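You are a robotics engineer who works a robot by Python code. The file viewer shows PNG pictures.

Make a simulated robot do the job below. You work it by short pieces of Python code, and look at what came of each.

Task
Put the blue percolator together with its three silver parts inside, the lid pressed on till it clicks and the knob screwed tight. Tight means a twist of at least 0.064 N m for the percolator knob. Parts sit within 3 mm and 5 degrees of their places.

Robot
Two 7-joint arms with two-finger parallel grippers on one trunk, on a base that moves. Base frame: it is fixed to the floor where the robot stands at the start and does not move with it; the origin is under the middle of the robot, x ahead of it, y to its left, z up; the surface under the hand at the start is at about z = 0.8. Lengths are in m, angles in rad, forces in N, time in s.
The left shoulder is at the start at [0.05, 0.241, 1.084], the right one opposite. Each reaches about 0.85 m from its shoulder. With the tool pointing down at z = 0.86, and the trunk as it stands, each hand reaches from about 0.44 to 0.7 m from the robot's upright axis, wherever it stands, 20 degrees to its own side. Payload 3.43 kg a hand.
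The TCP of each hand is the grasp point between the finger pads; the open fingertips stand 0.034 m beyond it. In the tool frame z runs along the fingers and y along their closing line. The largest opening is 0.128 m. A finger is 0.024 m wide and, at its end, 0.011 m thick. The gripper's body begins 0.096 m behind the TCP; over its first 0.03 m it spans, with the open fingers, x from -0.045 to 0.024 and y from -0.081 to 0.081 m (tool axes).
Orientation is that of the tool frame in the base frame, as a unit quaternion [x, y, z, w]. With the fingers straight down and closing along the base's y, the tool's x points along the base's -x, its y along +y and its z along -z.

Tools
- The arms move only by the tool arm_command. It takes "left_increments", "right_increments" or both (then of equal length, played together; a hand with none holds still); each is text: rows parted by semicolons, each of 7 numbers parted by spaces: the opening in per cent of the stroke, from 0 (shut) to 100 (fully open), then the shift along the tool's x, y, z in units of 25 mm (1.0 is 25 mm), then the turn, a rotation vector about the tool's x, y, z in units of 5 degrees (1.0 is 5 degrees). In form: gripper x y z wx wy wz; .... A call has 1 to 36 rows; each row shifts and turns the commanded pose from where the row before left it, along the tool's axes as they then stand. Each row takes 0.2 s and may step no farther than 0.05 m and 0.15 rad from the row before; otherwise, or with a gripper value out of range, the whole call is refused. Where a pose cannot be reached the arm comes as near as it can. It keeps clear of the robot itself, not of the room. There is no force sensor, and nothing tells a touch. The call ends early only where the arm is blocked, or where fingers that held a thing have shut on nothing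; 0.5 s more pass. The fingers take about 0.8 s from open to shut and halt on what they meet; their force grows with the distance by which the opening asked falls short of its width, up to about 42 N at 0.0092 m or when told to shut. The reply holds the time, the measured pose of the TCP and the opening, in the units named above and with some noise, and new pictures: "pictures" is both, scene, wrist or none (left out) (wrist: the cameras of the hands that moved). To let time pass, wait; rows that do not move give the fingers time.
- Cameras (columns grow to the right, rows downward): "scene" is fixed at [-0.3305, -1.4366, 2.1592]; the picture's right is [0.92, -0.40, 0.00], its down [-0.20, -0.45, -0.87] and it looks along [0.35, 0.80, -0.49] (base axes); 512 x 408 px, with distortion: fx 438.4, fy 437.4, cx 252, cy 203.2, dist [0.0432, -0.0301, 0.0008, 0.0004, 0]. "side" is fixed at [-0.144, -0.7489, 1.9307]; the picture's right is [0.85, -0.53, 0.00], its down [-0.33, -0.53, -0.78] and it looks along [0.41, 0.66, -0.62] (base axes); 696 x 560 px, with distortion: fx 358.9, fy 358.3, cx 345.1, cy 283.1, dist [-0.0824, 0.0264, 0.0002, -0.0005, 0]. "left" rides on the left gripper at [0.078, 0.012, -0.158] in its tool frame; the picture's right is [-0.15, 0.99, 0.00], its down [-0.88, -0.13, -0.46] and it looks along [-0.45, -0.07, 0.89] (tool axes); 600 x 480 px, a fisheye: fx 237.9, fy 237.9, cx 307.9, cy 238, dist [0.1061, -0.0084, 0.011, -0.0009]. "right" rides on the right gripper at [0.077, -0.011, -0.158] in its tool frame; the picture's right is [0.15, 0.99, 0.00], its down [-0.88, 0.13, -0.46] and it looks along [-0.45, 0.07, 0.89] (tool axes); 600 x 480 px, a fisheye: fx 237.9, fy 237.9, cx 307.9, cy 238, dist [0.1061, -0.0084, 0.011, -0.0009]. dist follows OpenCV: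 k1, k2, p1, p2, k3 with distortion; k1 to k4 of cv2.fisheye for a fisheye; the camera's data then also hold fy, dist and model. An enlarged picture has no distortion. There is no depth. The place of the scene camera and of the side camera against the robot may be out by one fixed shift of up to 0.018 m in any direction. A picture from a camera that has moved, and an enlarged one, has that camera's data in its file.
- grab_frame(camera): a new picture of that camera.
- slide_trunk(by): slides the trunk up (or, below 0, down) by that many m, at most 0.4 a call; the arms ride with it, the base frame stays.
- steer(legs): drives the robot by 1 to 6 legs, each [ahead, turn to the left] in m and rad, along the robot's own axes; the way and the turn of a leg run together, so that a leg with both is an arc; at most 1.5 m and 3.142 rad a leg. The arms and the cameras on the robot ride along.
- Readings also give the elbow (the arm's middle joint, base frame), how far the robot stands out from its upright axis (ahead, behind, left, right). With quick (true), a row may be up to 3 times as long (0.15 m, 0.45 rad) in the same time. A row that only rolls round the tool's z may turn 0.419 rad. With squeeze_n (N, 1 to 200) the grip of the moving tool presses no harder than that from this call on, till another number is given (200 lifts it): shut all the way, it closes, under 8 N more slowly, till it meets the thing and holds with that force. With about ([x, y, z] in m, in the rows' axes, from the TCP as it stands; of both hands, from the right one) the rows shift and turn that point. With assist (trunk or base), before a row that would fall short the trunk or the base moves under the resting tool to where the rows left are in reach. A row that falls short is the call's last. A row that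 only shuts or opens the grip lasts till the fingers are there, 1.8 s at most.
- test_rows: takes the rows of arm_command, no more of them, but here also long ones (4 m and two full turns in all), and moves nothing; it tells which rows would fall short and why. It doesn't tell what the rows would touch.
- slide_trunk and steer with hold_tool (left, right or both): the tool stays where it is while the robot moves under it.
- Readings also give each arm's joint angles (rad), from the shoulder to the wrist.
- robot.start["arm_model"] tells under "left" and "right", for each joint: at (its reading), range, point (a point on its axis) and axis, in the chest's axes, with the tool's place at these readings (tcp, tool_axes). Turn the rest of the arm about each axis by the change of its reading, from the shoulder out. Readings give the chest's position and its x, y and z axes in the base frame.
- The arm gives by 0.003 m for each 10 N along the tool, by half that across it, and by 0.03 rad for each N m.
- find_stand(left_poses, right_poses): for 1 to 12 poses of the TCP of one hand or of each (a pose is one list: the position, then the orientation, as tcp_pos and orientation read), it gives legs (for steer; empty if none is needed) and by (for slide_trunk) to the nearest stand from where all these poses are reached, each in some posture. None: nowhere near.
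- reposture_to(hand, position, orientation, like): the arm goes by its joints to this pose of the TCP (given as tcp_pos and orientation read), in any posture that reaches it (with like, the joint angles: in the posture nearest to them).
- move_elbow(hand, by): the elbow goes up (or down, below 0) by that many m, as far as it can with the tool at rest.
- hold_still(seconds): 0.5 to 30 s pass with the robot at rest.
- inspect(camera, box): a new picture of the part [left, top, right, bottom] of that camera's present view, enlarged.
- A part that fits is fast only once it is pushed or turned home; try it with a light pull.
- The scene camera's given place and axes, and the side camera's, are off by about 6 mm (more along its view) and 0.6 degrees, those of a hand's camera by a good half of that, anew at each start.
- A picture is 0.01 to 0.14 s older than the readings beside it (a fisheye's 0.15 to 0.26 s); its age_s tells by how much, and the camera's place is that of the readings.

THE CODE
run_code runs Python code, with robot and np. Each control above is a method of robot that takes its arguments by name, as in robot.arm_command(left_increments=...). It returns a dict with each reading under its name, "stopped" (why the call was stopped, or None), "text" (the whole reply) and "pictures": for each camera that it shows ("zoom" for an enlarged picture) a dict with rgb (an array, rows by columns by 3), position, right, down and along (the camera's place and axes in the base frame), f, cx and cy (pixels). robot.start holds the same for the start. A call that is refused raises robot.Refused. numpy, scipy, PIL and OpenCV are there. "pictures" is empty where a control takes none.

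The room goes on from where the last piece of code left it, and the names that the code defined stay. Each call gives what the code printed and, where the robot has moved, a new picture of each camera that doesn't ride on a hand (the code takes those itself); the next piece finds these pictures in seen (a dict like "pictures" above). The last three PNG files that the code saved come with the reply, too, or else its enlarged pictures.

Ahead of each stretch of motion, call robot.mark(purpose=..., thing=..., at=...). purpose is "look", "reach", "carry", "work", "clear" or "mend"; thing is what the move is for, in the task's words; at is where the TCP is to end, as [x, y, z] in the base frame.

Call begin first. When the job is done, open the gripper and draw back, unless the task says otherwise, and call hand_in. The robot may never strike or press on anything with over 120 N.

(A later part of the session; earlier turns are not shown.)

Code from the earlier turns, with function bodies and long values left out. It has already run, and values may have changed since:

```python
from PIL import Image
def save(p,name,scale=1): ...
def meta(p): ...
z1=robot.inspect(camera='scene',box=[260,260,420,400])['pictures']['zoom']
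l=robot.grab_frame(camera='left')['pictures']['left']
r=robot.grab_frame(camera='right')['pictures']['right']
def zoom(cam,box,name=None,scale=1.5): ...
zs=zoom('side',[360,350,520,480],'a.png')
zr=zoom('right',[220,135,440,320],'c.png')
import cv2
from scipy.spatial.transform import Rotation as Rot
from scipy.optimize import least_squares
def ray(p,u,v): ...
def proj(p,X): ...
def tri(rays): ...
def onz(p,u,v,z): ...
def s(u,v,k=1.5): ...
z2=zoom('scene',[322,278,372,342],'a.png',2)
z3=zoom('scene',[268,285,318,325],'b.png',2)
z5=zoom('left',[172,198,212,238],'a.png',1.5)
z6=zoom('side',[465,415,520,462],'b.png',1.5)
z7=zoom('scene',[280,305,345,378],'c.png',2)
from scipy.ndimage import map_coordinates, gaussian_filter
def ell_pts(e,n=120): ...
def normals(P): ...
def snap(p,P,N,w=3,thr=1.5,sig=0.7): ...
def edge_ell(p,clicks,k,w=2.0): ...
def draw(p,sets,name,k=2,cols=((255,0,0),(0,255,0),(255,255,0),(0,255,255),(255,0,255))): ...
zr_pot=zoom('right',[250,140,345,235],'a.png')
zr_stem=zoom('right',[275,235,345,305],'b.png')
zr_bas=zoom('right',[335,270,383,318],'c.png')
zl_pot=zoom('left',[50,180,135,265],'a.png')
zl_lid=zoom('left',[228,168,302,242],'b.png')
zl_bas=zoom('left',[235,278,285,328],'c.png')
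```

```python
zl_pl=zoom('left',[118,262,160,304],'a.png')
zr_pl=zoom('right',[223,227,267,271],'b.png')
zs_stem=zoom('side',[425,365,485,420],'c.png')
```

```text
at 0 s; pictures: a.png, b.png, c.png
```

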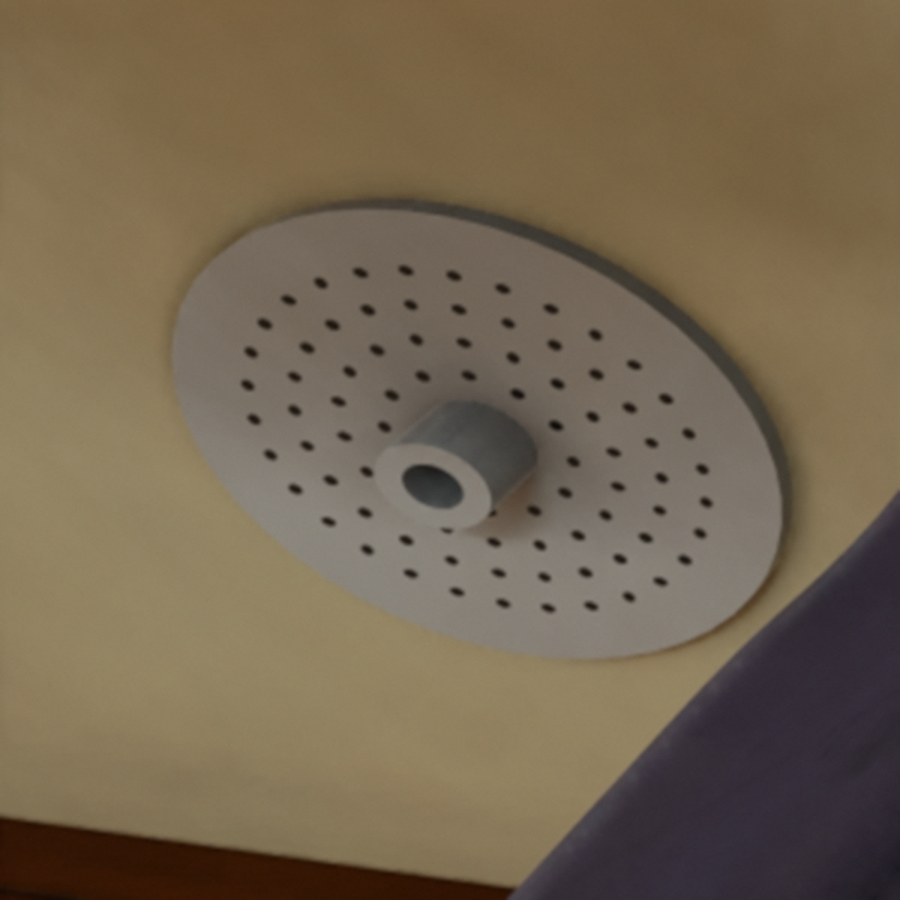

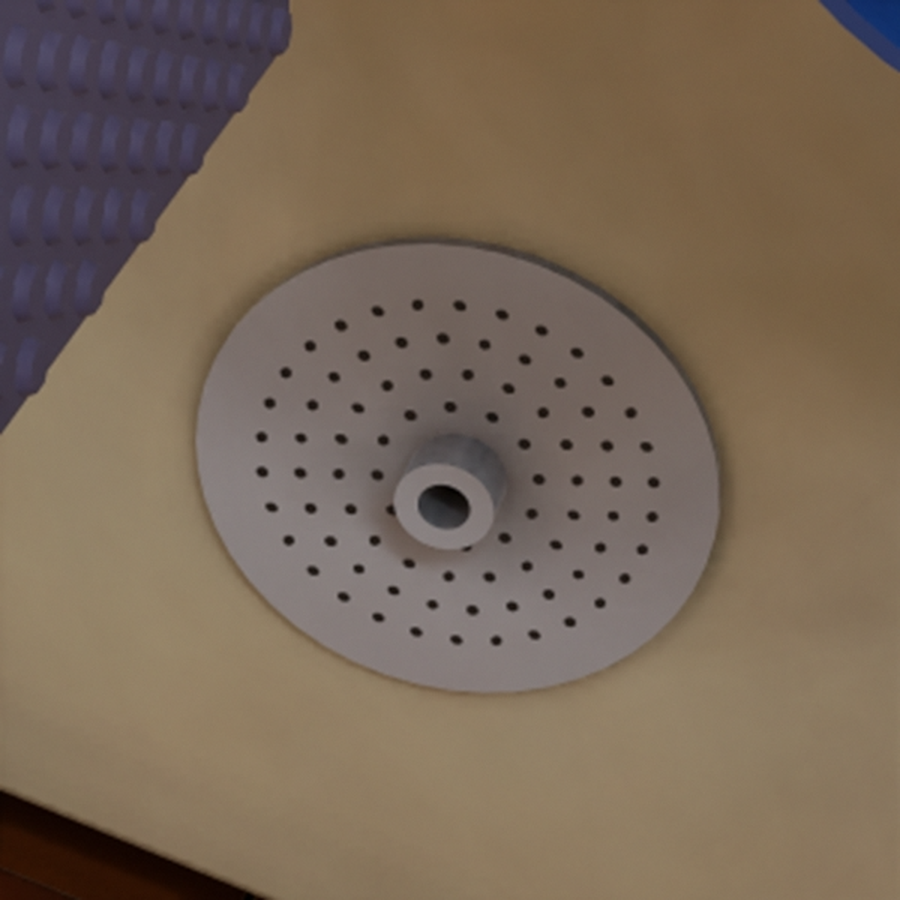

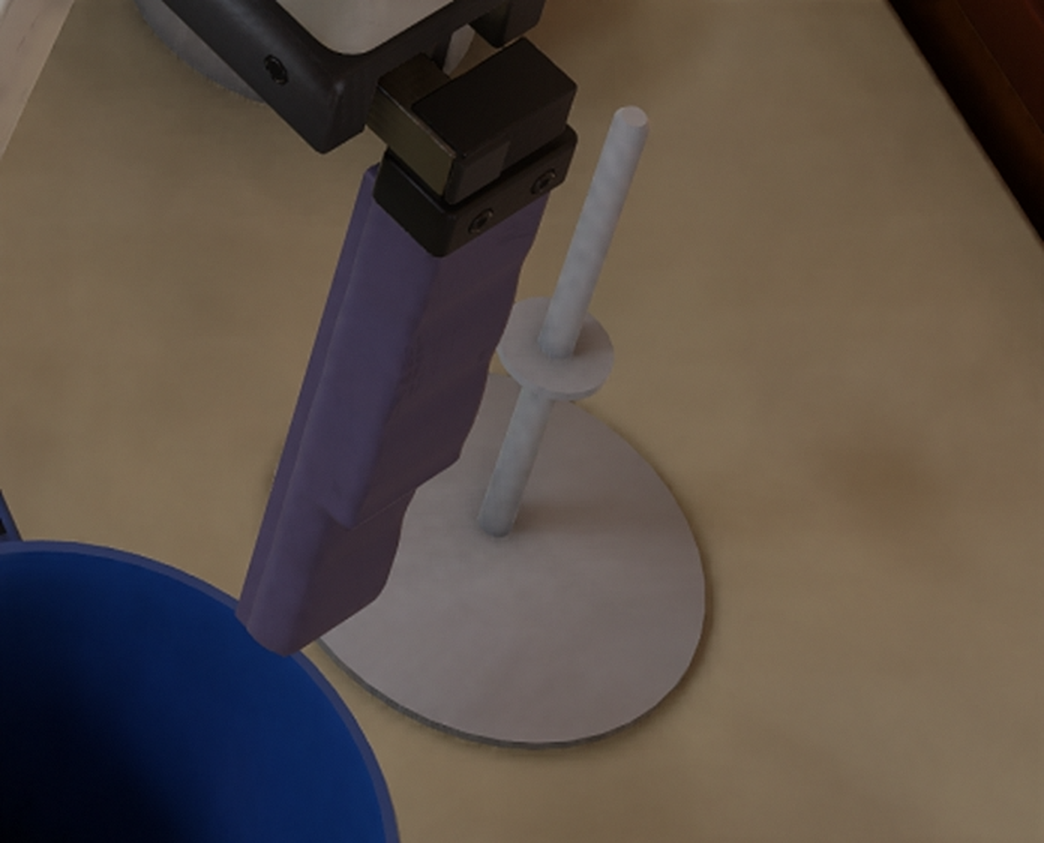

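```python
PAR={};PRI={}
def par(n,v,sd=None):
    PAR[n]=float(v); PRI[n]=(float(v),sd if sd else 0.05)
for o,(x,y) in dict(pot=(.38,-.41),lid=(.431,-.125),bas=(.667,-.191),pl=(.583,-.517),st=(.585,-.336),kn=(.429,-.281)).items():
    par(o+'.x',x);par(o+'.y',y)
par('T',0.803)
FE={}
def feat(n,h,r,hs=None,rs=None):
    par(n+'.h',h,hs);par(n+'.r',r,rs)
feat('pot_in',.18,.054);feat('pot_out',.18,.057);feat('pot_base',.001,.057,.0005);feat('pot_floor',.003,.054,.002)
feat('lid_rim',.012,.057);feat('lid_hole',.028,.012)
feat('bas_in',.047,.041);feat('bas_out',.047,.044);feat('bas_base',0,.044,.0001);feat('bas_bore',.047,.004);feat('bas_tube',.047,.006)
feat('pl_rim',.002,.044);feat('pl_base',0,.044,.0001);feat('pl_bore',.012,.004);feat('pl_hub',.012,.008)
feat('st_rim',.002,.048,.001);feat('st_col',.075,.012);feat('st_top',.155,.002,None,.0005)
for c,(sp,sr) in dict(scene=(.012,.01),side=(.012,.01),left=(.0025,.005),right=(.0025,.005)).items():
    for i in range(3): par(f'{c}.p{i}',0,sp);par(f'{c}.w{i}',0,sr)
OBS=[]
def camR(p):
    M=np.stack([p['right'],p['down'],p['along']],1);U,_,V=np.linalg.svd(M);return U@V
def cpose(p,c,P,view=None):
    R0=p['_R'] if '_R' in p else camR(p)
    o=np.array(p['position'])+R0@np.array([P[f'{c}.p{i}'] for i in range(3)])
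    R=R0@cv2.Rodrigues(np.array([P[f'{c}.w{i}'] for i in range(3)]))[0]
    if view:
        o=o+np.array([P[f'{view}.p{i}'] for i in range(3)]);R=cv2.Rodrigues(np.array([P[f'{view}.w{i}'] for i in range(3)]))[0]@R
    return o,R
def fix(p,c,view=None,P=None):
    o,R=cpose(p,c,P or PAR,view);q=dict(p);q.pop('_R',None);q.update(position=o,right=R[:,0],down=R[:,1],along=R[:,2]);return q
def centre(obj,f,P): return np.array([P[obj+'.x'],P[obj+'.y'],P.get(obj+'.z',P['T'])+P[f+'.h']])
def circ_res(q,C,r,E,n=np.array([0,0,1.])):
    D=((E[:,0]-q['cx'])/q['f'])[:,None]*q['right']+((E[:,1]-q['cy'])/q['f'])[:,None]*q['down']+q['along']
    X=q['position']+D*(((C-q['position'])@n)/(D@n))[:,None]
    U=X-C;U/=np.linalg.norm(U,axis=1)[:,None]
    A=proj(q,C+r*U);Tn=proj(q,C+r*U+1e-5*np.cross(n,U))-A;Tn/=np.linalg.norm(Tn,axis=1)[:,None]
    N=np.stack([Tn[:,1],-Tn[:,0]],1)
    return np.sum((E-A)*N,1),N
def ob(p,c,obj,f,clicks,k,view=None,kind='c',sd=0.7):
    p.setdefault('_R',camR(p))
    OBS.append(dict(p=p,c=c,obj=obj,f=f,E=np.array([s(u,v,k) for u,v in clicks]),view=view,kind=kind,sd=sd))
def ores(o,P):
    q=fix(o['p'],o['c'],o['view'],P);C=centre(o['obj'],o['f'],P)
    if o['kind']=='p': return (proj(q,C)-o['E']).ravel()
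    return circ_res(q,C,P[o['f']+'.r'],o['E'])[0]
TIES=[('bas_in.h','bas_out.h',.0001),('bas_bore.h','bas_tube.h',.0001),('pl_bore.h','pl_hub.h',.0001),('pl_rim.r','pl_base.r',.0001),('bas_out.r','bas_base.r',.0003),('pot_in.h','pot_out.h',.001)]
EXTRA=[]
def solve(free=None,verbose=True):
    names=list(PAR) if free is None else free
    def fun(x):
        P=dict(PAR);P.update(zip(names,x))
        R=[ores(o,P)/o['sd']*min(1,np.sqrt(8/len(o['E']))) for o in OBS]
        R.append([(P[n]-PRI[n][0])/PRI[n][1] for n in names]);R.append([(P[a]-P[b])/sd for a,b,sd in TIES])
        for e in EXTRA: R.append(np.ravel(e(P)))
        return np.concatenate(R)
    so=least_squares(fun,[PAR[n] for n in names],x_scale=1e-3,loss='soft_l1',f_scale=2,max_nfev=25)
    PAR.update(zip(names,so.x));sd=np.sqrt(np.diag(np.linalg.inv(so.jac.T@so.jac)))
    global SD;SD=dict(zip(names,sd))
    if verbose: print('cost',so.cost,len(so.fun));print('; '.join(f'{n} {1e3*PAR[n]:.1f}±{1e3*SD[n]:.1f}' for n in names))
ob(zr_pot,'right','pot','pot_in',[(440,229),(300,266),(200,349),(150,440),(135,530),(160,650),(240,765),(450,843),(620,795),(730,675),(766,530),(706,369),(600,272)],1.5)
ob(zr_pot,'right','pot','pot_out',[(118,530),(150,665),(240,782),(450,854),(620,808),(783,530),(760,420)],1.5)
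ob(zr_pot,'right','pot','pot_base',[(475,101),(380,122),(310,170),(570,120),(650,175),(690,230)],1.5)
ob(zr_pot,'right','pot','pot_floor',[(255,345),(290,470),(380,552),(480,575),(590,545),(670,470),(703,385)],1.5,sd=2)
ob(zl_pot,'left','pot','pot_out',[(103,385),(130,312),(190,270),(125,478),(200,583),(330,674),(540,731),(640,711),(696,610)],1.5)
ob(zl_pot,'left','pot','pot_in',[(260,280),(400,311),(520,378),(620,474),(674,610),(118,390),(160,305)],1.5)
ob(z7,'scene','pot','pot_in',[(322,212),(345,275),(420,330),(520,349),(620,322),(670,240),(365,135),(470,103),(600,137)],2)
ob(z7,'scene','pot','pot_out',[(312,212),(360,130),(530,101),(600,130),(678,240)],2)
ob(z7,'scene','pot','pot_base',[(305,615),(360,675),(450,705),(580,682),(625,630)],2,sd=1.5)
ob(zs,'side','pot','pot_in',[(303,420),(325,485),(380,534),(450,549),(520,520),(546,452),(400,327),(330,355)],1.5)
ob(zs_stem,'side','pot','pot_out',[(35,540),(130,552),(220,588),(330,680),(380,760),(398,830)],1.5)
ob(zs,'side','pot','pot_base',[(268,625),(310,686),(390,716),(475,685)],1.5,sd=1.5)
ob(zl_lid,'left','lid','lid_rim',[(79,410),(120,260),(250,135),(430,95),(620,143),(760,270),(832,480),(790,647),(660,770),(490,811),(300,767),(150,640)],1.5)
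ob(zl_lid,'left','lid','lid_hole',[(435,435),(490,455),(522,515),(500,568),(445,590),(385,565),(357,505),(378,456)],1.5)
ob(z3,'scene','lid','lid_rim',[(167,395),(205,303),(300,240),(430,220),(580,250),(690,325),(734,425),(690,535),(590,592),(470,608),(320,578),(210,497)],2)
ob(z3,'scene','lid','lid_hole',[(395,345),(410,316),(450,304),(495,317),(514,347),(498,375),(460,385),(415,372)],2)
ob(zr,'right','lid','lid_rim',[(740,339),(800,359),(823,410),(800,468),(760,499),(680,358),(645,393)],1.5)
ob(zr,'right','lid','lid_hole',[(735.5,441)],1.5,kind='p')
ob(zs,'side','lid','lid_hole',[(158,146)],1.5,kind='p')
ob(zs,'side','lid','lid_rim',[(57,160),(80,107),(145,83),(205,98),(75,212),(110,240)],1.5)
ob(zr_bas,'right','bas','bas_in',[(228,545),(260,455),(360,378),(490,349),(610,381),(680,455),(694,515),(655,610),(560,680),(260,627)],1.5)
ob(zr_bas,'right','bas','bas_out',[(211,545),(240,630),(710,510),(670,615),(570,689),(480,336),(350,369)],1.5)
ob(zr_bas,'right','bas','bas_base',[(200,305),(280,215),(430,171),(540,194),(605,240)],1.5,sd=1.2)
ob(zr_bas,'right','bas','bas_bore',[(434,529),(459,509),(483,526),(458,547),(441,515),(476,540)],1.5)
ob(zr_bas,'right','bas','bas_tube',[(421,530),(459,499),(496,526),(458,557),(432,509),(486,547)],1.5)
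ob(zl_bas,'left','bas','bas_in',[(146,555),(185,455),(280,392),(400,372),(540,400),(660,485),(710,600),(175,650)],1.5)
ob(zl_bas,'left','bas','bas_out',[(126,555),(155,655),(728,605),(400,355),(270,380),(550,386)],1.5)
ob(zl_bas,'left','bas','bas_base',[(260,215),(350,165),(460,146),(600,176),(700,248),(750,320)],1.5,sd=1.2)
ob(zl_bas,'left','bas','bas_bore',[(430,582)],1.5,kind='p')
ob(z2,'scene','bas','bas_bore',[(470,200)],2,kind='p')
ob(z2,'scene','bas','bas_out',[(336,180),(375,126),(450,111),(540,132),(595,180),(607,220),(490,288),(390,258)],2)
ob(z2,'scene','bas','bas_base',[(330,325),(390,377),(480,397),(570,368)],2,sd=1.2)
ob(zr_pl,'right','pl','pl_rim',[(196,440),(240,320),(330,260),(430,243),(560,273),(670,360),(719,485),(680,605),(590,674),(490,692),(350,660),(240,570)],1.5)
ob(zr_pl,'right','pl','pl_bore',[(418,505),(443,485),(470,508),(445,529),(424,492),(463,522)],1.5)
ob(zr_pl,'right','pl','pl_hub',[(394,503),(442,464),(494,509),(447,549),(406,477),(481,537)],1.5)
ob(zl_pl,'left','pl','pl_rim',[(172,350),(220,255),(370,209),(520,240),(660,320),(755,425),(782,520),(730,618),(590,659),(420,620),(270,525),(195,430)],1.5)
ob(zl_pl,'left','pl','pl_base',[(400,199),(530,228),(660,298),(755,395),(788,480)],1.5)
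ob(zl_pl,'left','pl','pl_bore',[(432.5,486.5)],1.5,kind='p')
ob(z6,'side','pl','pl_rim',[(254,345),(300,235),(435,182),(590,228),(710,335),(773,500),(730,612),(595,663),(450,622),(310,505)],1.5)
ob(z6,'side','pl','pl_base',[(595,670),(450,633),(310,520)],1.5)
ob(z6,'side','pl','pl_bore',[(525.5,386.5)],1.5,kind='p')
ob(z1,'scene','pl','pl_bore',[(353,288)],1,kind='p')
ob(z1,'scene','pl','pl_rim',[(314.5,289),(346,265.5),(391,300),(360,323),(378,277),(326,311)],1)
ob(zr_stem,'right','st','st_rim',[(214,270),(260,153),(350,88),(455,70),(570,93),(660,165),(696,270),(660,382),(570,457),(340,456),(250,382)],1.5)
ob(zr_stem,'right','st','st_col',[(389,520),(410,561),(505,563),(527,520),(458,463),(410,480),(505,479)],1.5)
ob(zr_stem,'right','st','st_top',[(461,840)],1.5,kind='p')
ob(zs_stem,'side','st','st_rim',[(600,420),(670,495),(705,595),(670,692),(545,743),(430,718),(340,660)],1.5)
ob(zs_stem,'side','st','st_col',[(613,355),(598,386),(565,394),(520,377),(498,345),(530,300),(597,320)],1.5)
ob(zs_stem,'side','st','st_top',[(631.5,117)],1.5,kind='p')
ob(z2,'scene','st','st_rim',[(335,650),(375,582),(460,555),(580,583),(640,645),(652,690),(615,757),(520,784),(410,758),(352,703)],2)
ob(z2,'scene','st','st_col',[(479,472),(495,451),(550,458),(562,480),(525,503),(490,492)],2)
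ob(z2,'scene','st','st_top',[(548.5,269)],2,kind='p')
solve(verbose=False)
def refine(o,w=1.5):
    if o['kind']!='c': return
    q=fix(o['p'],o['c'],o['view']);_,N=circ_res(q,centre(o['obj'],o['f'],PAR),PAR[o['f']+'.r'],o['E'])
    E,ok,t=snap(o['p'],o['E'],N,w);o['E'][ok]=E[ok]
for o in OBS: refine(o)
solve()
print([(o['c'],o['f'],round(float(np.sqrt(np.mean(ores(o,PAR)**2))),2)) for o in OBS])
```

```text
cost 164.21727543271697 412
pot.x 367.4±2.1; pot.y -401.4±2.0; lid.x 432.8±2.2; lid.y -125.1±2.0; bas.x 667.9±3.0; bas.y -190.9±2.2; pl.x 587.3±2.8; pl.y -519.7±2.5; st.x 579.7±2.6; st.y -344.3±2.1; kn.x 429.0±50.0; kn.y -281.0±50.0; T 802.3±3.6; pot_in.h 165.9±1.1; pot_in.r 56.9±0.3; pot_out.h 165.2±1.0; pot_out.r 60.5±0.3; pot_base.h 1.5±0.5; pot_base.r 59.7±0.4; pot_floor.h 2.9±1.8; pot_floor.r 56.3±0.6; lid_rim.h 9.4±0.5; lid_rim.r 61.8±0.3; lid_hole.h 27.6±0.5; lid_hole.r 13.0±0.1; bas_in.h 50.2±0.4; bas_in.r 44.1±0.2; bas_out.h 50.3±0.4; bas_out.r 47.2±0.3; bas_base.h 0.0±0.1; bas_base.r 47.1±0.3; bas_bore.h 48.9±0.4; bas_bore.r 4.6±0.1; bas_tube.h 48.9±0.4; bas_tube.r 7.1±0.1; pl_rim.h 2.4±0.2; pl_rim.r 48.1±0.3; pl_base.h -0.0±0.1; pl_base.r 48.3±0.3; pl_bore.h 13.5±0.2; pl_bore.r 4.7±0.1; pl_hub.h 13.5±0.3; pl_hub.r 9.0±0.1; st_rim.h 2.5±0.4; st_rim.r 51.2±0.3; st_col.h 85.9±0.6; st_col.r 13.1±0.1; st_top.h 171.4±1.0; st_top.r 2.0±0.5; scene.p0 5.3±4.7; scene.w0 4.7±1.2; scene.p1 -9.5±3.1; scene.w1 -2.4±2.8; scene.p2 1.6±8.6; scene.w2 -5.5±2.0; side.p0 4.0±2.9; side.w0 -4.7±1.3; side.p1 -7.8±2.5; side.w1 6.7±2.6; side.p2 7.2±5.1; side.w2 3.6±2.2; left.p0 0.1±2.1; left.w0 -5.4±1.1; left.p1 0.6±1.9; left.w1 -0.1±1.7; left.p2 2.9±2.2; left.w2 2.1±2.8; right.p0 0.0±1.9; right.w0 -4.4±1.2; right.p1 -1.4±1.9; right.w1 -2.5±1.5; right.p2 -2.9±2.2; right.w2 -6.9±2.8
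[('right', 'pot_in', 1.49), ('right', 'pot_out', 1.81), ('right', 'pot_base', 0.17), ('right', 'pot_floor', 0.6), ('left', 'pot_out', 1.83), ('left', 'pot_in', 0.65), ('scene', 'pot_in', 0.5), ('scene', 'pot_out', 0.32), ('scene', 'pot_base', 1.36), ('side', 'pot_in', 0.46), ('side', 'pot_out', 0.73), ('side', 'pot_base', 1.02), ('left', 'lid_rim', 0.59), ('left', 'lid_hole', 0.56), ('scene', 'lid_rim', 0.78), ('scene', 'lid_hole', 0.32), ('right', 'lid_rim', 0.49), ('right', 'lid_hole', 0.16), ('side', 'lid_hole', 0.31), ('side', 'lid_rim', 0.63), ('right', 'bas_in', 0.84), ('right', 'bas_out', 0.92), ('right', 'bas_base', 1.37), ('right', 'bas_bore', 0.18), ('right', 'bas_tube', 0.34), ('left', 'bas_in', 0.7), ('left', 'bas_out', 0.69), ('left', 'bas_base', 1.37), ('left', 'bas_bore', 0.43), ('scene', 'bas_bore', 0.12), ('scene', 'bas_out', 0.39), ('scene', 'bas_base', 0.78), ('right', 'pl_rim', 0.43), ('right', 'pl_bore', 0.16), ('right', 'pl_hub', 0.53), ('left', 'pl_rim', 2.33), ('left', 'pl_base', 0.85), ('left', 'pl_bore', 0.25), ('side', 'pl_rim', 0.91), ('side', 'pl_base', 0.81), ('side', 'pl_bore', 0.1), ('scene', 'pl_bore', 0.12), ('scene', 'pl_rim', 0.81), ('right', 'st_rim', 0.62), ('right', 'st_col', 0.22), ('right', 'st_top', 0.19), ('side', 'st_rim', 0.37), ('side', 'st_col', 0.78), ('side', 'st_top', 0.58), ('scene', 'st_rim', 0.96), ('scene', 'st_col', 0.33), ('scene', 'st_top', 0.45)]
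at 0 s; pictures: none, as the robot has not moved
```

```python
def circ(C,r,n=90):
    t=np.linspace(0,2*np.pi,n,endpoint=False);return np.array(C)+r*np.stack([np.cos(t),np.sin(t),0*t],1)
def over(p,c,fs,name,view=None,k=1.5,n=90):
    q=fix(p,c,view);draw(p,[proj(q,circ(centre(o,f,PAR),PAR[f+'.r'],n if PAR[f+'.r']>.02 else n//4)) for o,f in fs],name,k)
for o in OBS:
    rr=ores(o,PAR)
    if np.sqrt(np.mean(rr**2))>1.3: print(o['c'],o['f'],rr.round(1))
over(zl_pl,'left',[('pl','pl_rim'),('pl','pl_hub')],'a.png')
over(zr_pot,'right',[('pot','pot_in'),('pot','pot_out'),('pot','pot_floor'),('pot','pot_base')],'b.png')
qs=fix(zs_stem,'side');qr=fix(zr_stem,'right')
print('stem dia',np.linalg.norm(onz(qr,*s(435.5,800),.965)-onz(qr,*s(485,800),.965)))
S0=robot.start['pictures']
print({k:meta(v) for k,v in S0.items()})
T=PAR['T']
for n,uv in dict(fr=(366,128),fl=(702,334)).items(): print(n,onz(fix(r,'right'),*s(*uv),T))
print(onz(fix(l,'left'),*s(549,268),T))
zc=zoom('side',[320,230,480,360],'c.png')
```

```text
right pot_in [-1.3  1.8  1.5  0.5 -0.8 -0.6 -3.3 -0.5 -0.5  1.5 -1.   2.2  0.3]
right pot_out [ 2.   0.6 -1.6  1.6  3.6 -0.7 -0. ]
left pot_out [ 0.5  1.3 -1.6 -1.3 -3.7 -0.8  1.2  0.1 -2.9]
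scene pot_base [ 1.  -0.3  2.   1.5  1.3]
right bas_base [ 2.6 -1.2 -1.   0.1 -0.5]
left bas_base [-0.9 -0.4 -0.7  0.7  3.   0.4]
left pl_rim [-0.6 -0.4  0.1  2.2  3.6  1.3 -0.9 -0.8 -0.2  3.3  4.7  3.2]
stem dia 0.008120098965231195
{'scene': {'position': array([-0.3305, -1.4366,  2.1592]), 'right': array([ 0.916 , -0.4011,  0.    ]), 'down': array([-0.1963, -0.4484, -0.872 ]), 'along': array([ 0.3498,  0.7988, -0.4895]), 'f': 438.4, 'cx': 252.0, 'cy': 203.2, 'fy': 437.4, 'dist': array([ 0.0432, -0.0301,  0.0008,  0.0004,  0.    ]), 'model': 'radial', 'age_s': 0.049}, 'right': {'position': array([ 0.2504, -0.3996,  1.3407]), 'right': array([-0.1467,  0.9892,  0.0015]), 'down': array([0.8809, 0.13  , 0.4551]), 'along': array([ 0.45  ,  0.0681, -0.8905]), 'f': 237.9, 'cx': 307.9, 'cy': 238.0, 'fy': 237.9, 'dist': array([ 0.1061, -0.0084,  0.011 , -0.0009]), 'model': 'fisheye', 'age_s': 0.251}, 'left': {'position': array([ 0.2917, -0.0194,  1.2448]), 'right': array([ 1.450e-01,  9.894e-01, -4.000e-04]), 'down': array([ 0.8812, -0.129 ,  0.4548]), 'along': array([ 0.4499, -0.0663, -0.8907]), 'f': 237.9, 'cx': 307.9, 'cy': 238.0, 'fy': 237.9, 'dist': array([ 0.1061, -0.0084,  0.011 , -0.0009]), 'model': 'fisheye', 'age_s': 0.159}, 'side': {'position': array([-0.144 , -0.7489,  1.9307]), 'right': array([ 0.8471, -0.5315,  0.    ]), 'down': array([-0.332 , -0.5293, -0.7808]), 'along': array([ 0.415 ,  0.6614, -0.6248]), 'f': 358.9, 'cx': 345.1, 'cy': 283.1, 'fy': 358.3, 'dist': array([-0.0824,  0.0264,  0.0002, -0.0005,  0.    ]), 'model': 'radial', 'age_s': 0.034}}
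fr [ 0.18782146 -0.54738511  0.80225018]
fl [0.40922345 0.06729471 0.80225018]
[0.40964698 0.07425836 0.80225018]
at 0 s; pictures: a.png, b.png, c.png
```

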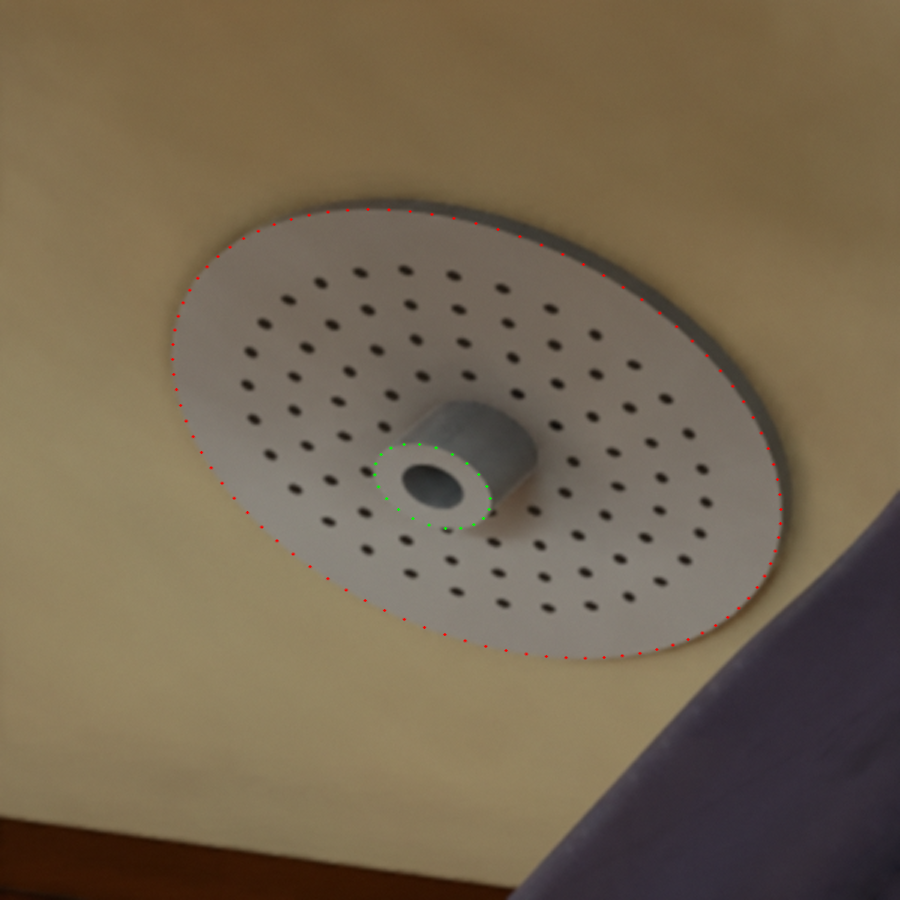

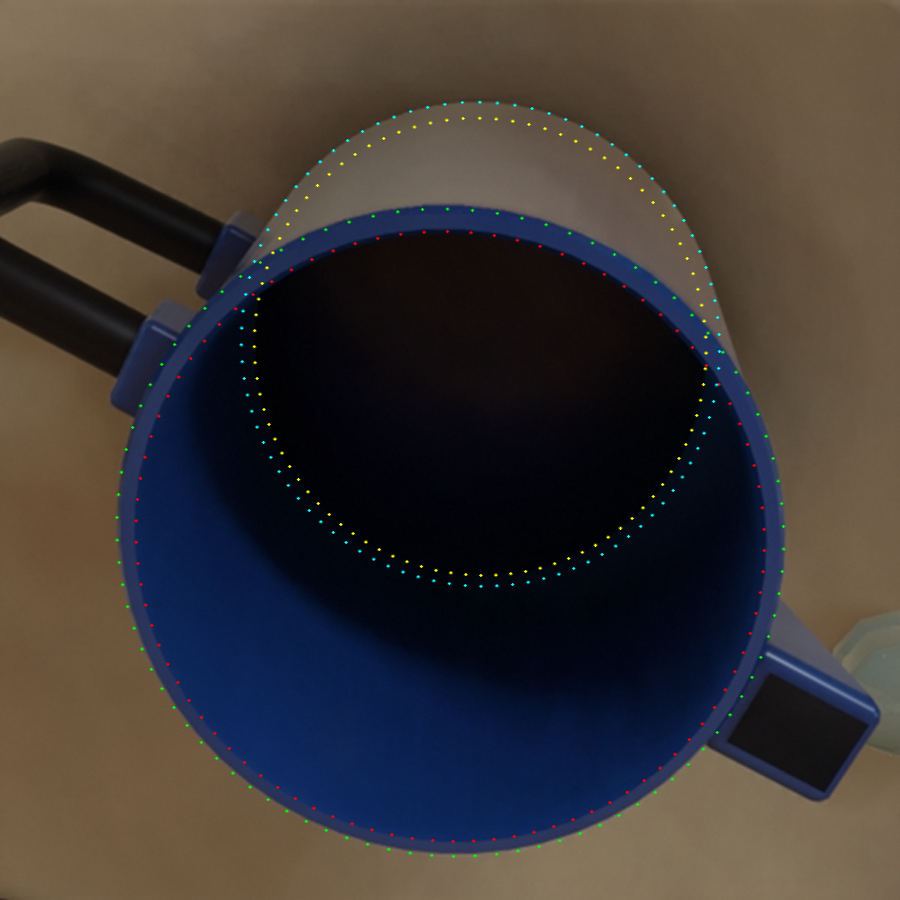

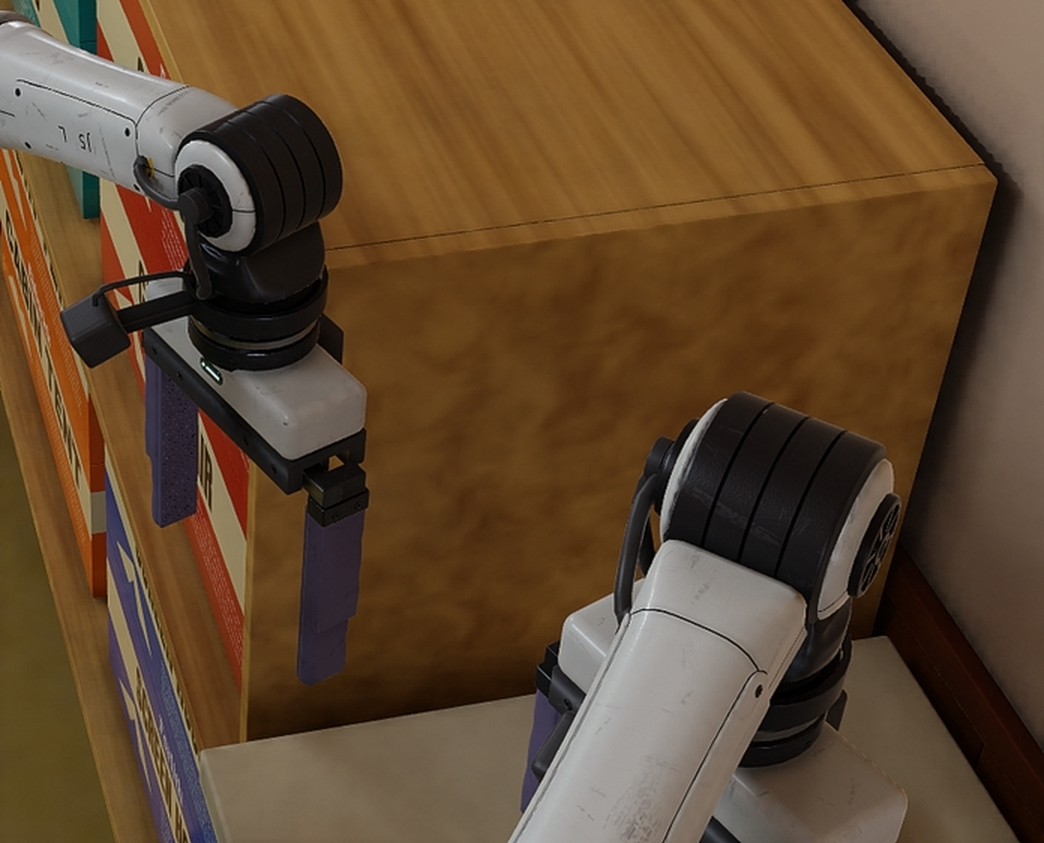

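```python
def resnap(o,w=2.0):
    if o['kind']!='c': return
    q=fix(o['p'],o['c'],o['view']);d,N=circ_res(q,centre(o['obj'],o['f'],PAR),PAR[o['f']+'.r'],o['E'])
    E,ok,t=snap(o['p'],o['E']-d[:,None]*N,N,w,thr=.8);o['E'][ok]=E[ok]
for o in OBS: resnap(o)
solve()
print([(o['c'],o['f'],round(float(np.sqrt(np.mean(ores(o,PAR)**2))),2)) for o in OBS if np.sqrt(np.mean(ores(o,PAR)**2))>.7])
X=tri([ray(fix(zc,'side'),*s(997,180)),ray(fix(S0['scene'],'scene'),375,211)]);print(X)
H=X[0][2]
for uv in [(265,216),(250,90)]: print(onz(fix(S0['scene'],'scene'),*uv,H))
print(onz(fix(zc,'side'),*s(330,267),H),onz(fix(zc,'side'),*s(160,70),H))
def Rdown(yaw):
    return Rot.from_euler('z',yaw,degrees=True)*Rot.from_quat([0,1,0,0])
def pose(p,R): return [float(x) for x in p]+[float(x) for x in R.as_quat()]
xy=lambda o:np.array([PAR[o+'.x'],PAR[o+'.y']])
rp=[pose([*xy('bas'),.85],Rdown(0)),pose([*xy('st'),1.04],Rdown(0)),pose([*xy('pl'),.84],Rdown(0)),pose([*xy('pot'),1.19],Rdown(0)),pose([*xy('lid'),.84],Rdown(0)),pose([*xy('kn'),.84],Rdown(0)),pose([*xy('st'),1.19],Rdown(0))]
print(robot.find_stand(right_poses=rp)['text'])
print(robot.find_stand(right_poses=rp,left_poses=[pose([*xy('pot'),1.03],Rdown(-45))])['text'])
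# knees
print(tri([ray(fix(l,'left'),*s(402,145)),ray(fix(r,'right'),*s(574,180))]),tri([ray(fix(l,'left'),*s(524,127)),ray(fix(r,'right'),*s(665,203))]))
za=zoom('side',[190,380,430,560],'a.png')
zb=zoom('right',[330,0,530,160],'b.png')
```

```text
cost 59.62840300977281 412
pot.x 367.4±2.0; pot.y -401.1±2.0; lid.x 432.9±2.2; lid.y -124.8±1.9; bas.x 668.1±3.0; bas.y -190.7±2.2; pl.x 587.5±2.8; pl.y -519.4±2.5; st.x 580.0±2.6; st.y -344.0±2.1; kn.x 429.0±50.0; kn.y -281.0±50.0; T 802.3±3.6; pot_in.h 166.1±1.0; pot_in.r 57.1±0.3; pot_out.h 165.1±1.0; pot_out.r 60.5±0.3; pot_base.h 1.5±0.5; pot_base.r 59.5±0.4; pot_floor.h 3.4±1.8; pot_floor.r 56.4±0.6; lid_rim.h 9.8±0.5; lid_rim.r 61.7±0.3; lid_hole.h 28.1±0.5; lid_hole.r 12.9±0.1; bas_in.h 50.3±0.4; bas_in.r 44.1±0.2; bas_out.h 50.3±0.4; bas_out.r 47.2±0.3; bas_base.h -0.0±0.1; bas_base.r 47.2±0.3; bas_bore.h 49.3±0.4; bas_bore.r 4.6±0.1; bas_tube.h 49.3±0.4; bas_tube.r 7.1±0.1; pl_rim.h 2.4±0.2; pl_rim.r 48.2±0.3; pl_base.h -0.0±0.1; pl_base.r 48.3±0.3; pl_bore.h 13.6±0.2; pl_bore.r 4.7±0.1; pl_hub.h 13.5±0.3; pl_hub.r 9.1±0.1; st_rim.h 2.6±0.4; st_rim.r 51.2±0.3; st_col.h 86.0±0.6; st_col.r 13.1±0.1; st_top.h 171.4±1.0; st_top.r 2.0±0.5; scene.p0 4.1±4.6; scene.w0 5.3±1.2; scene.p1 -8.8±3.0; scene.w1 -1.8±2.7; scene.p2 1.1±8.6; scene.w2 -5.4±2.0; side.p0 4.5±2.8; side.w0 -4.0±1.3; side.p1 -7.4±2.4; side.w1 6.3±2.5; side.p2 6.7±5.1; side.w2 3.6±2.1; left.p0 -0.0±2.1; left.w0 -6.4±1.1; left.p1 0.4±1.9; left.w1 0.6±1.7; left.p2 2.9±2.2; left.w2 2.4±2.7; right.p0 0.2±1.9; right.w0 -4.4±1.1; right.p1 -1.1±1.8; right.w1 -2.2±1.5; right.p2 -2.8±2.1; right.w2 -6.4±2.7
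[('right', 'pot_out', 1.68), ('left', 'pot_out', 1.08), ('scene', 'pot_base', 1.06), ('side', 'pot_base', 1.11), ('left', 'pl_base', 1.11)]
(array([ 0.8739, -0.0726,  1.1678]), [0.0041, 0.0041])
[0.4009887  0.08691823 1.1678    ]
[1.19403994 2.10927339 1.1678    ]
[0.48896478 0.06410649 1.1678    ] [0.51889362 0.28724252 1.1678    ]
legs: [[0.0, -0.785], [0.1061, 0.0], [0.0, 1.047]]
by: 0.1
legs: None
by: None
(array([ 0.1919, -0.1327,  0.4213]), [0.0015, 0.0015]) (array([0.1896, 0.1296, 0.4152]), [0.0032, 0.0032])
at 0 s; pictures: scene, side, a.png, b.png
```

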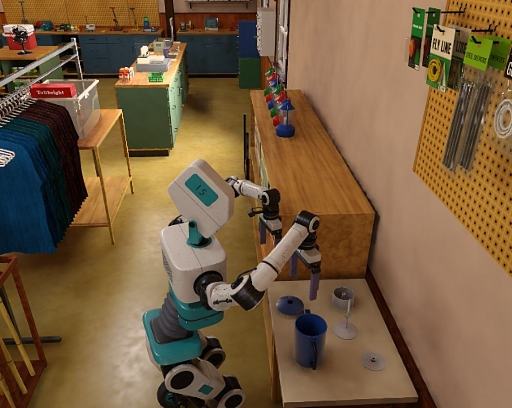

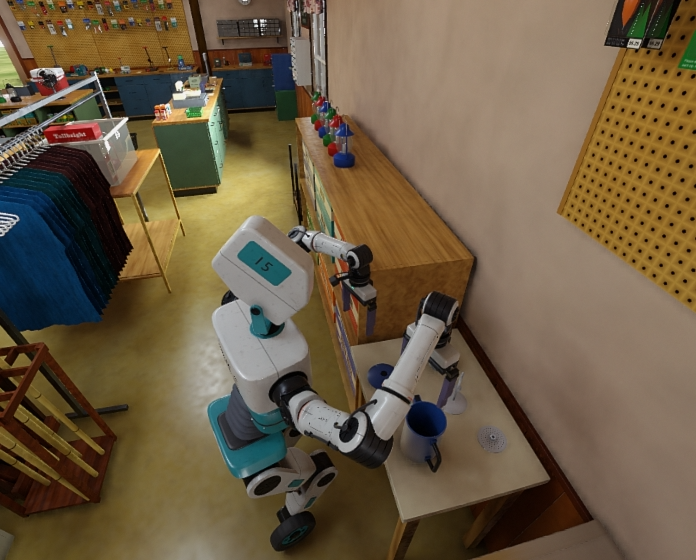

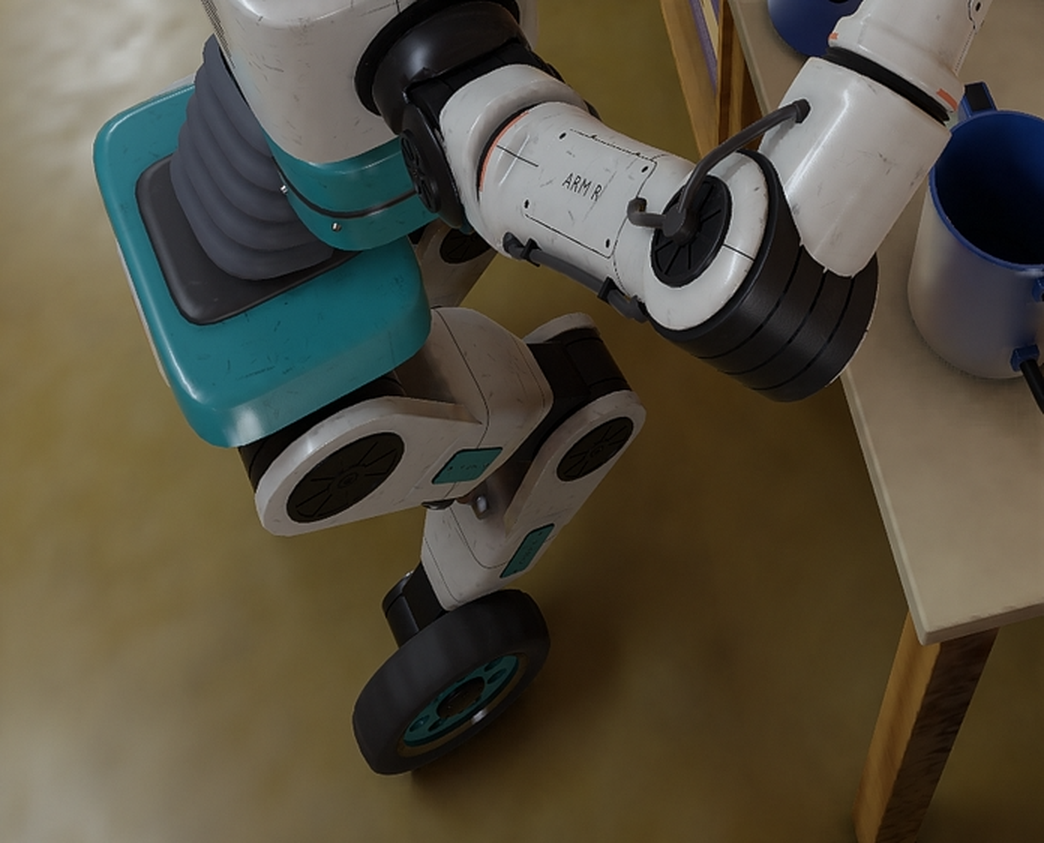

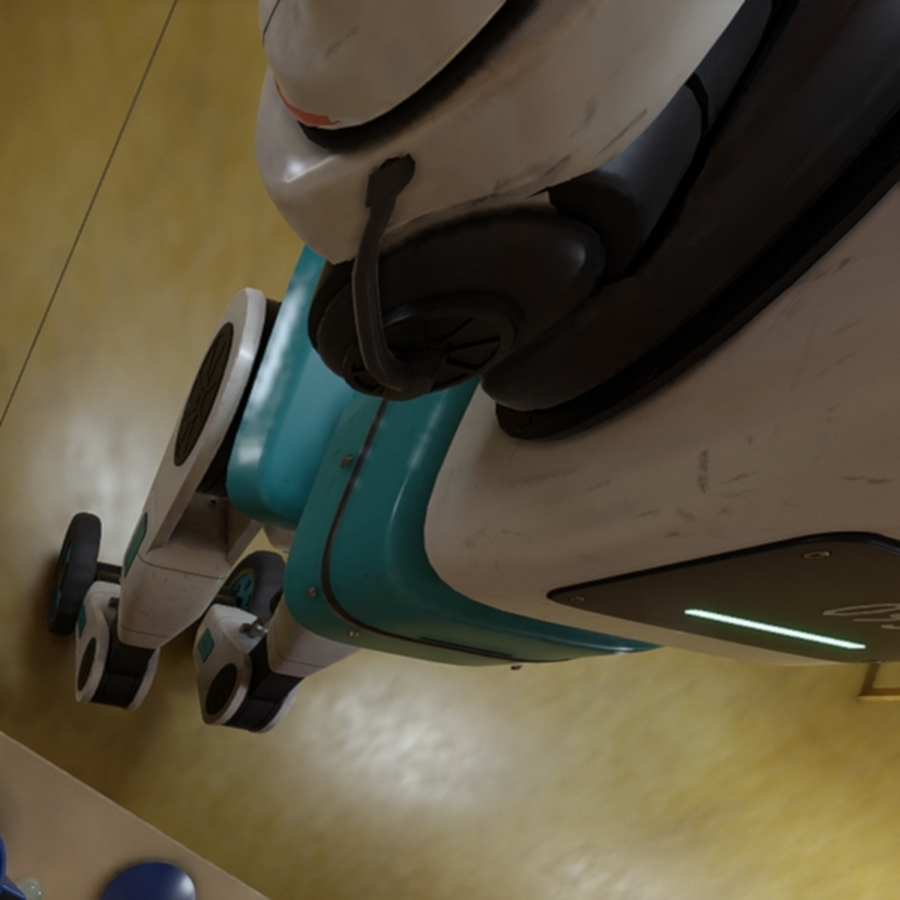

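```python
AM=robot.start['arm_model']
def fk(hand,q,chest=None,axes=None,full=False):
    m=AM[hand];R=np.eye(3);t=np.zeros(3);pts=[]
    for i in range(7):
        a=np.array(m['axis'][i]);a/=np.linalg.norm(a);p=np.array(m['point'][i]);pts.append(R@p+t)
        Ri=cv2.Rodrigues(a*(q[i]-m['at'][i]))[0];t=t+R@(p-Ri@p);R=R@Ri
    U,_,V=np.linalg.svd(np.array(m['tool_axes']).T)
    P=R@np.array(m['tcp'])+t;Rt=R@U@V
    c=np.array([0,0,1.084]) if chest is None else np.array(chest)
    if full: return P+c,Rt,np.array(pts)+c
    return P+c,Rt
st0=robot.start
MOUNT={}
for h,p in (('left',l),('right',r)):
    Rt=Rot.from_quat(st0[h+'_orientation']).as_matrix()
    print(h,Rt.T@(p['position']-np.array(st0[h+'_tcp_pos'])))
    P_,R_=fk(h,AM[h]['at']);print(R_.T@(p['position']-P_),(R_.T@camR(p)).round(4))
print(st0['right_joint angles'],st0['right_orientation'],st0['right_tcp_pos'])
g=robot.grab_frame(camera='right');print(g['text']);print(meta(g['pictures']['right']))
f1=zoom('right',[180,185,250,255]);f2=zoom('right',[365,208,435,278])
P_,R_=fk('right',AM['right']['at'])
def fingerpts(w,P_,R_):
    L=[]
    for sg in (-1,1):
        for x in (-.012,.012): L+= [[x,sg*w/2,z] for z in np.arange(-.03,.0341,.002)]
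        L+=[[x,sg*w/2,.034] for x in np.arange(-.012,.0121,.002)]
        L+=[[.012,sg*(w/2+y),.034] for y in np.arange(0,.0111,.001)]
    return np.array(L)@R_.T+P_
for p,n in ((f1,'a.png'),(f2,'b.png')): draw(p,[proj(fix(p,'right'),fingerpts(.128,P_,R_))],n,1.5)
f3=zoom('scene',[275,248,340,303]);draw(f3,[proj(fix(f3,'scene'),fingerpts(.128,P_,R_))],'c.png',2)
```

```text
left [ 0.07947704  0.01155898 -0.1571    ]
[ 0.07980234  0.01123256 -0.15799651] [[-0.1462 -0.881  -0.4499]
 [ 0.9893 -0.1302 -0.0665]
 [-0.     -0.4548  0.8906]]
right [ 0.076  -0.013  -0.1586]
[ 0.07727496 -0.01141809 -0.15886226] [[ 0.1457 -0.8809 -0.4504]
 [ 0.9893  0.1288  0.0682]
 [-0.002  -0.4555  0.8902]]
[-0.063, 2.215, 0.644, 1.576, -0.843, 2.011, -2.728] [0.0, 1.0, 0.0, 0.0] [0.3264, -0.3866, 1.1821]
taken
{'position': array([ 0.2504, -0.3996,  1.3407]), 'right': array([-0.1467,  0.9892,  0.0015]), 'down': array([0.8809, 0.13  , 0.4551]), 'along': array([ 0.45  ,  0.0681, -0.8905]), 'f': 237.9, 'cx': 307.9, 'cy': 238.0, 'fy': 237.9, 'dist': array([ 0.1061, -0.0084,  0.011 , -0.0009]), 'model': 'fisheye', 'age_s': 0.251}
at 0 s; pictures: a.png, b.png, c.png
```

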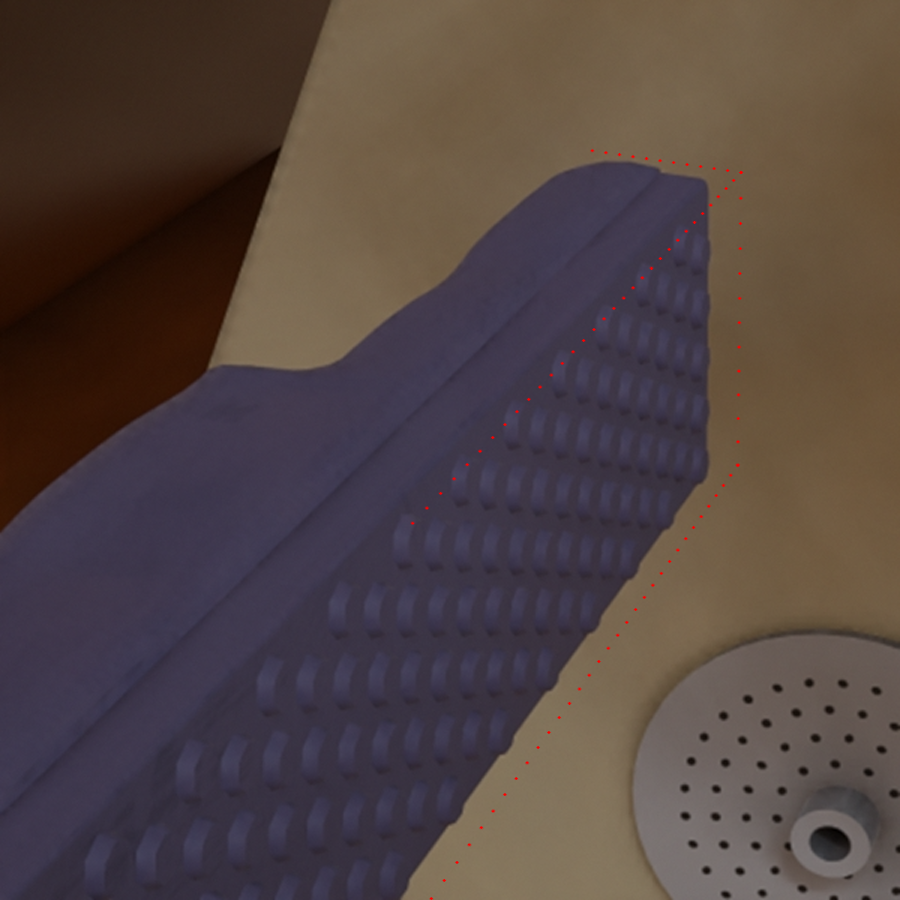

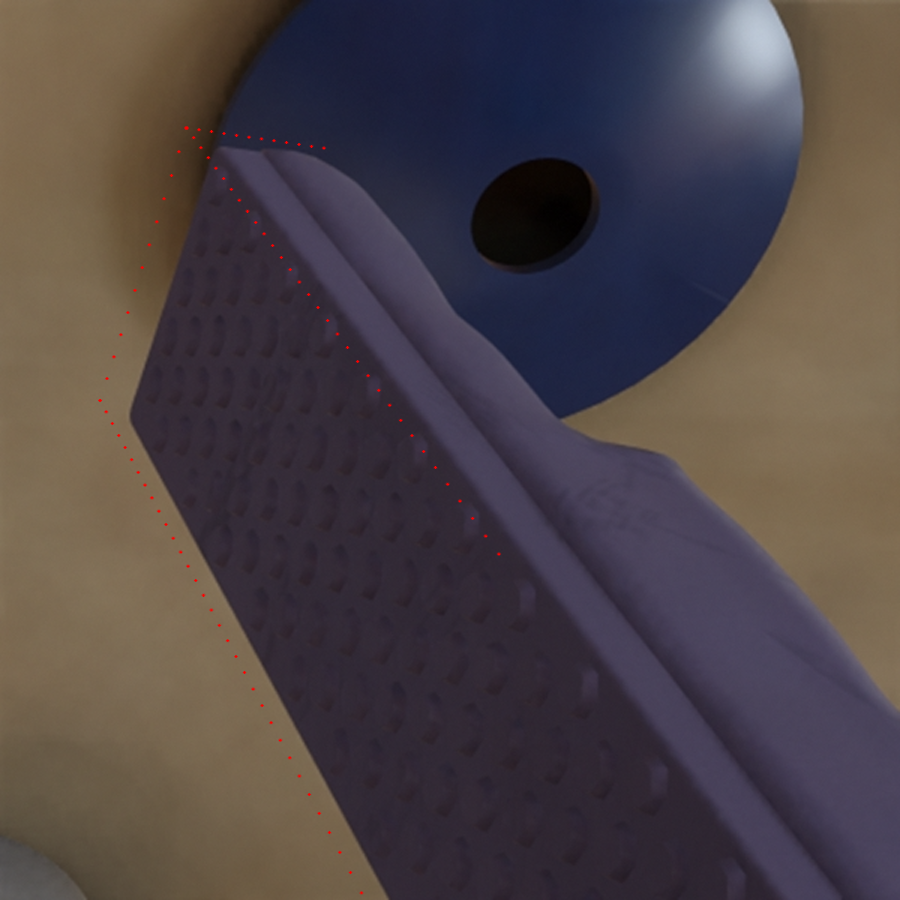

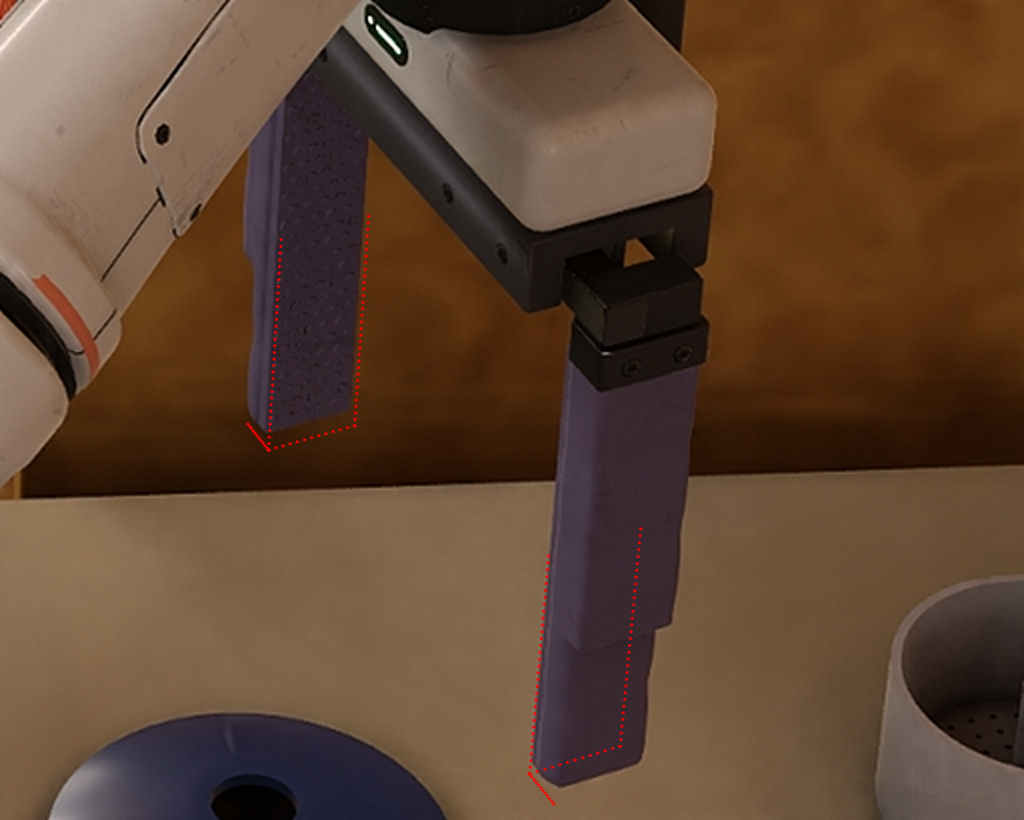

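```python
f4=zoom('left',[185,205,255,275],'a.png');f5=zoom('left',[372,185,442,255],'b.png')
f6=zoom('side',[332,292,392,340],'c.png')
```

```text
at 0 s; pictures: a.png, b.png, c.png
```

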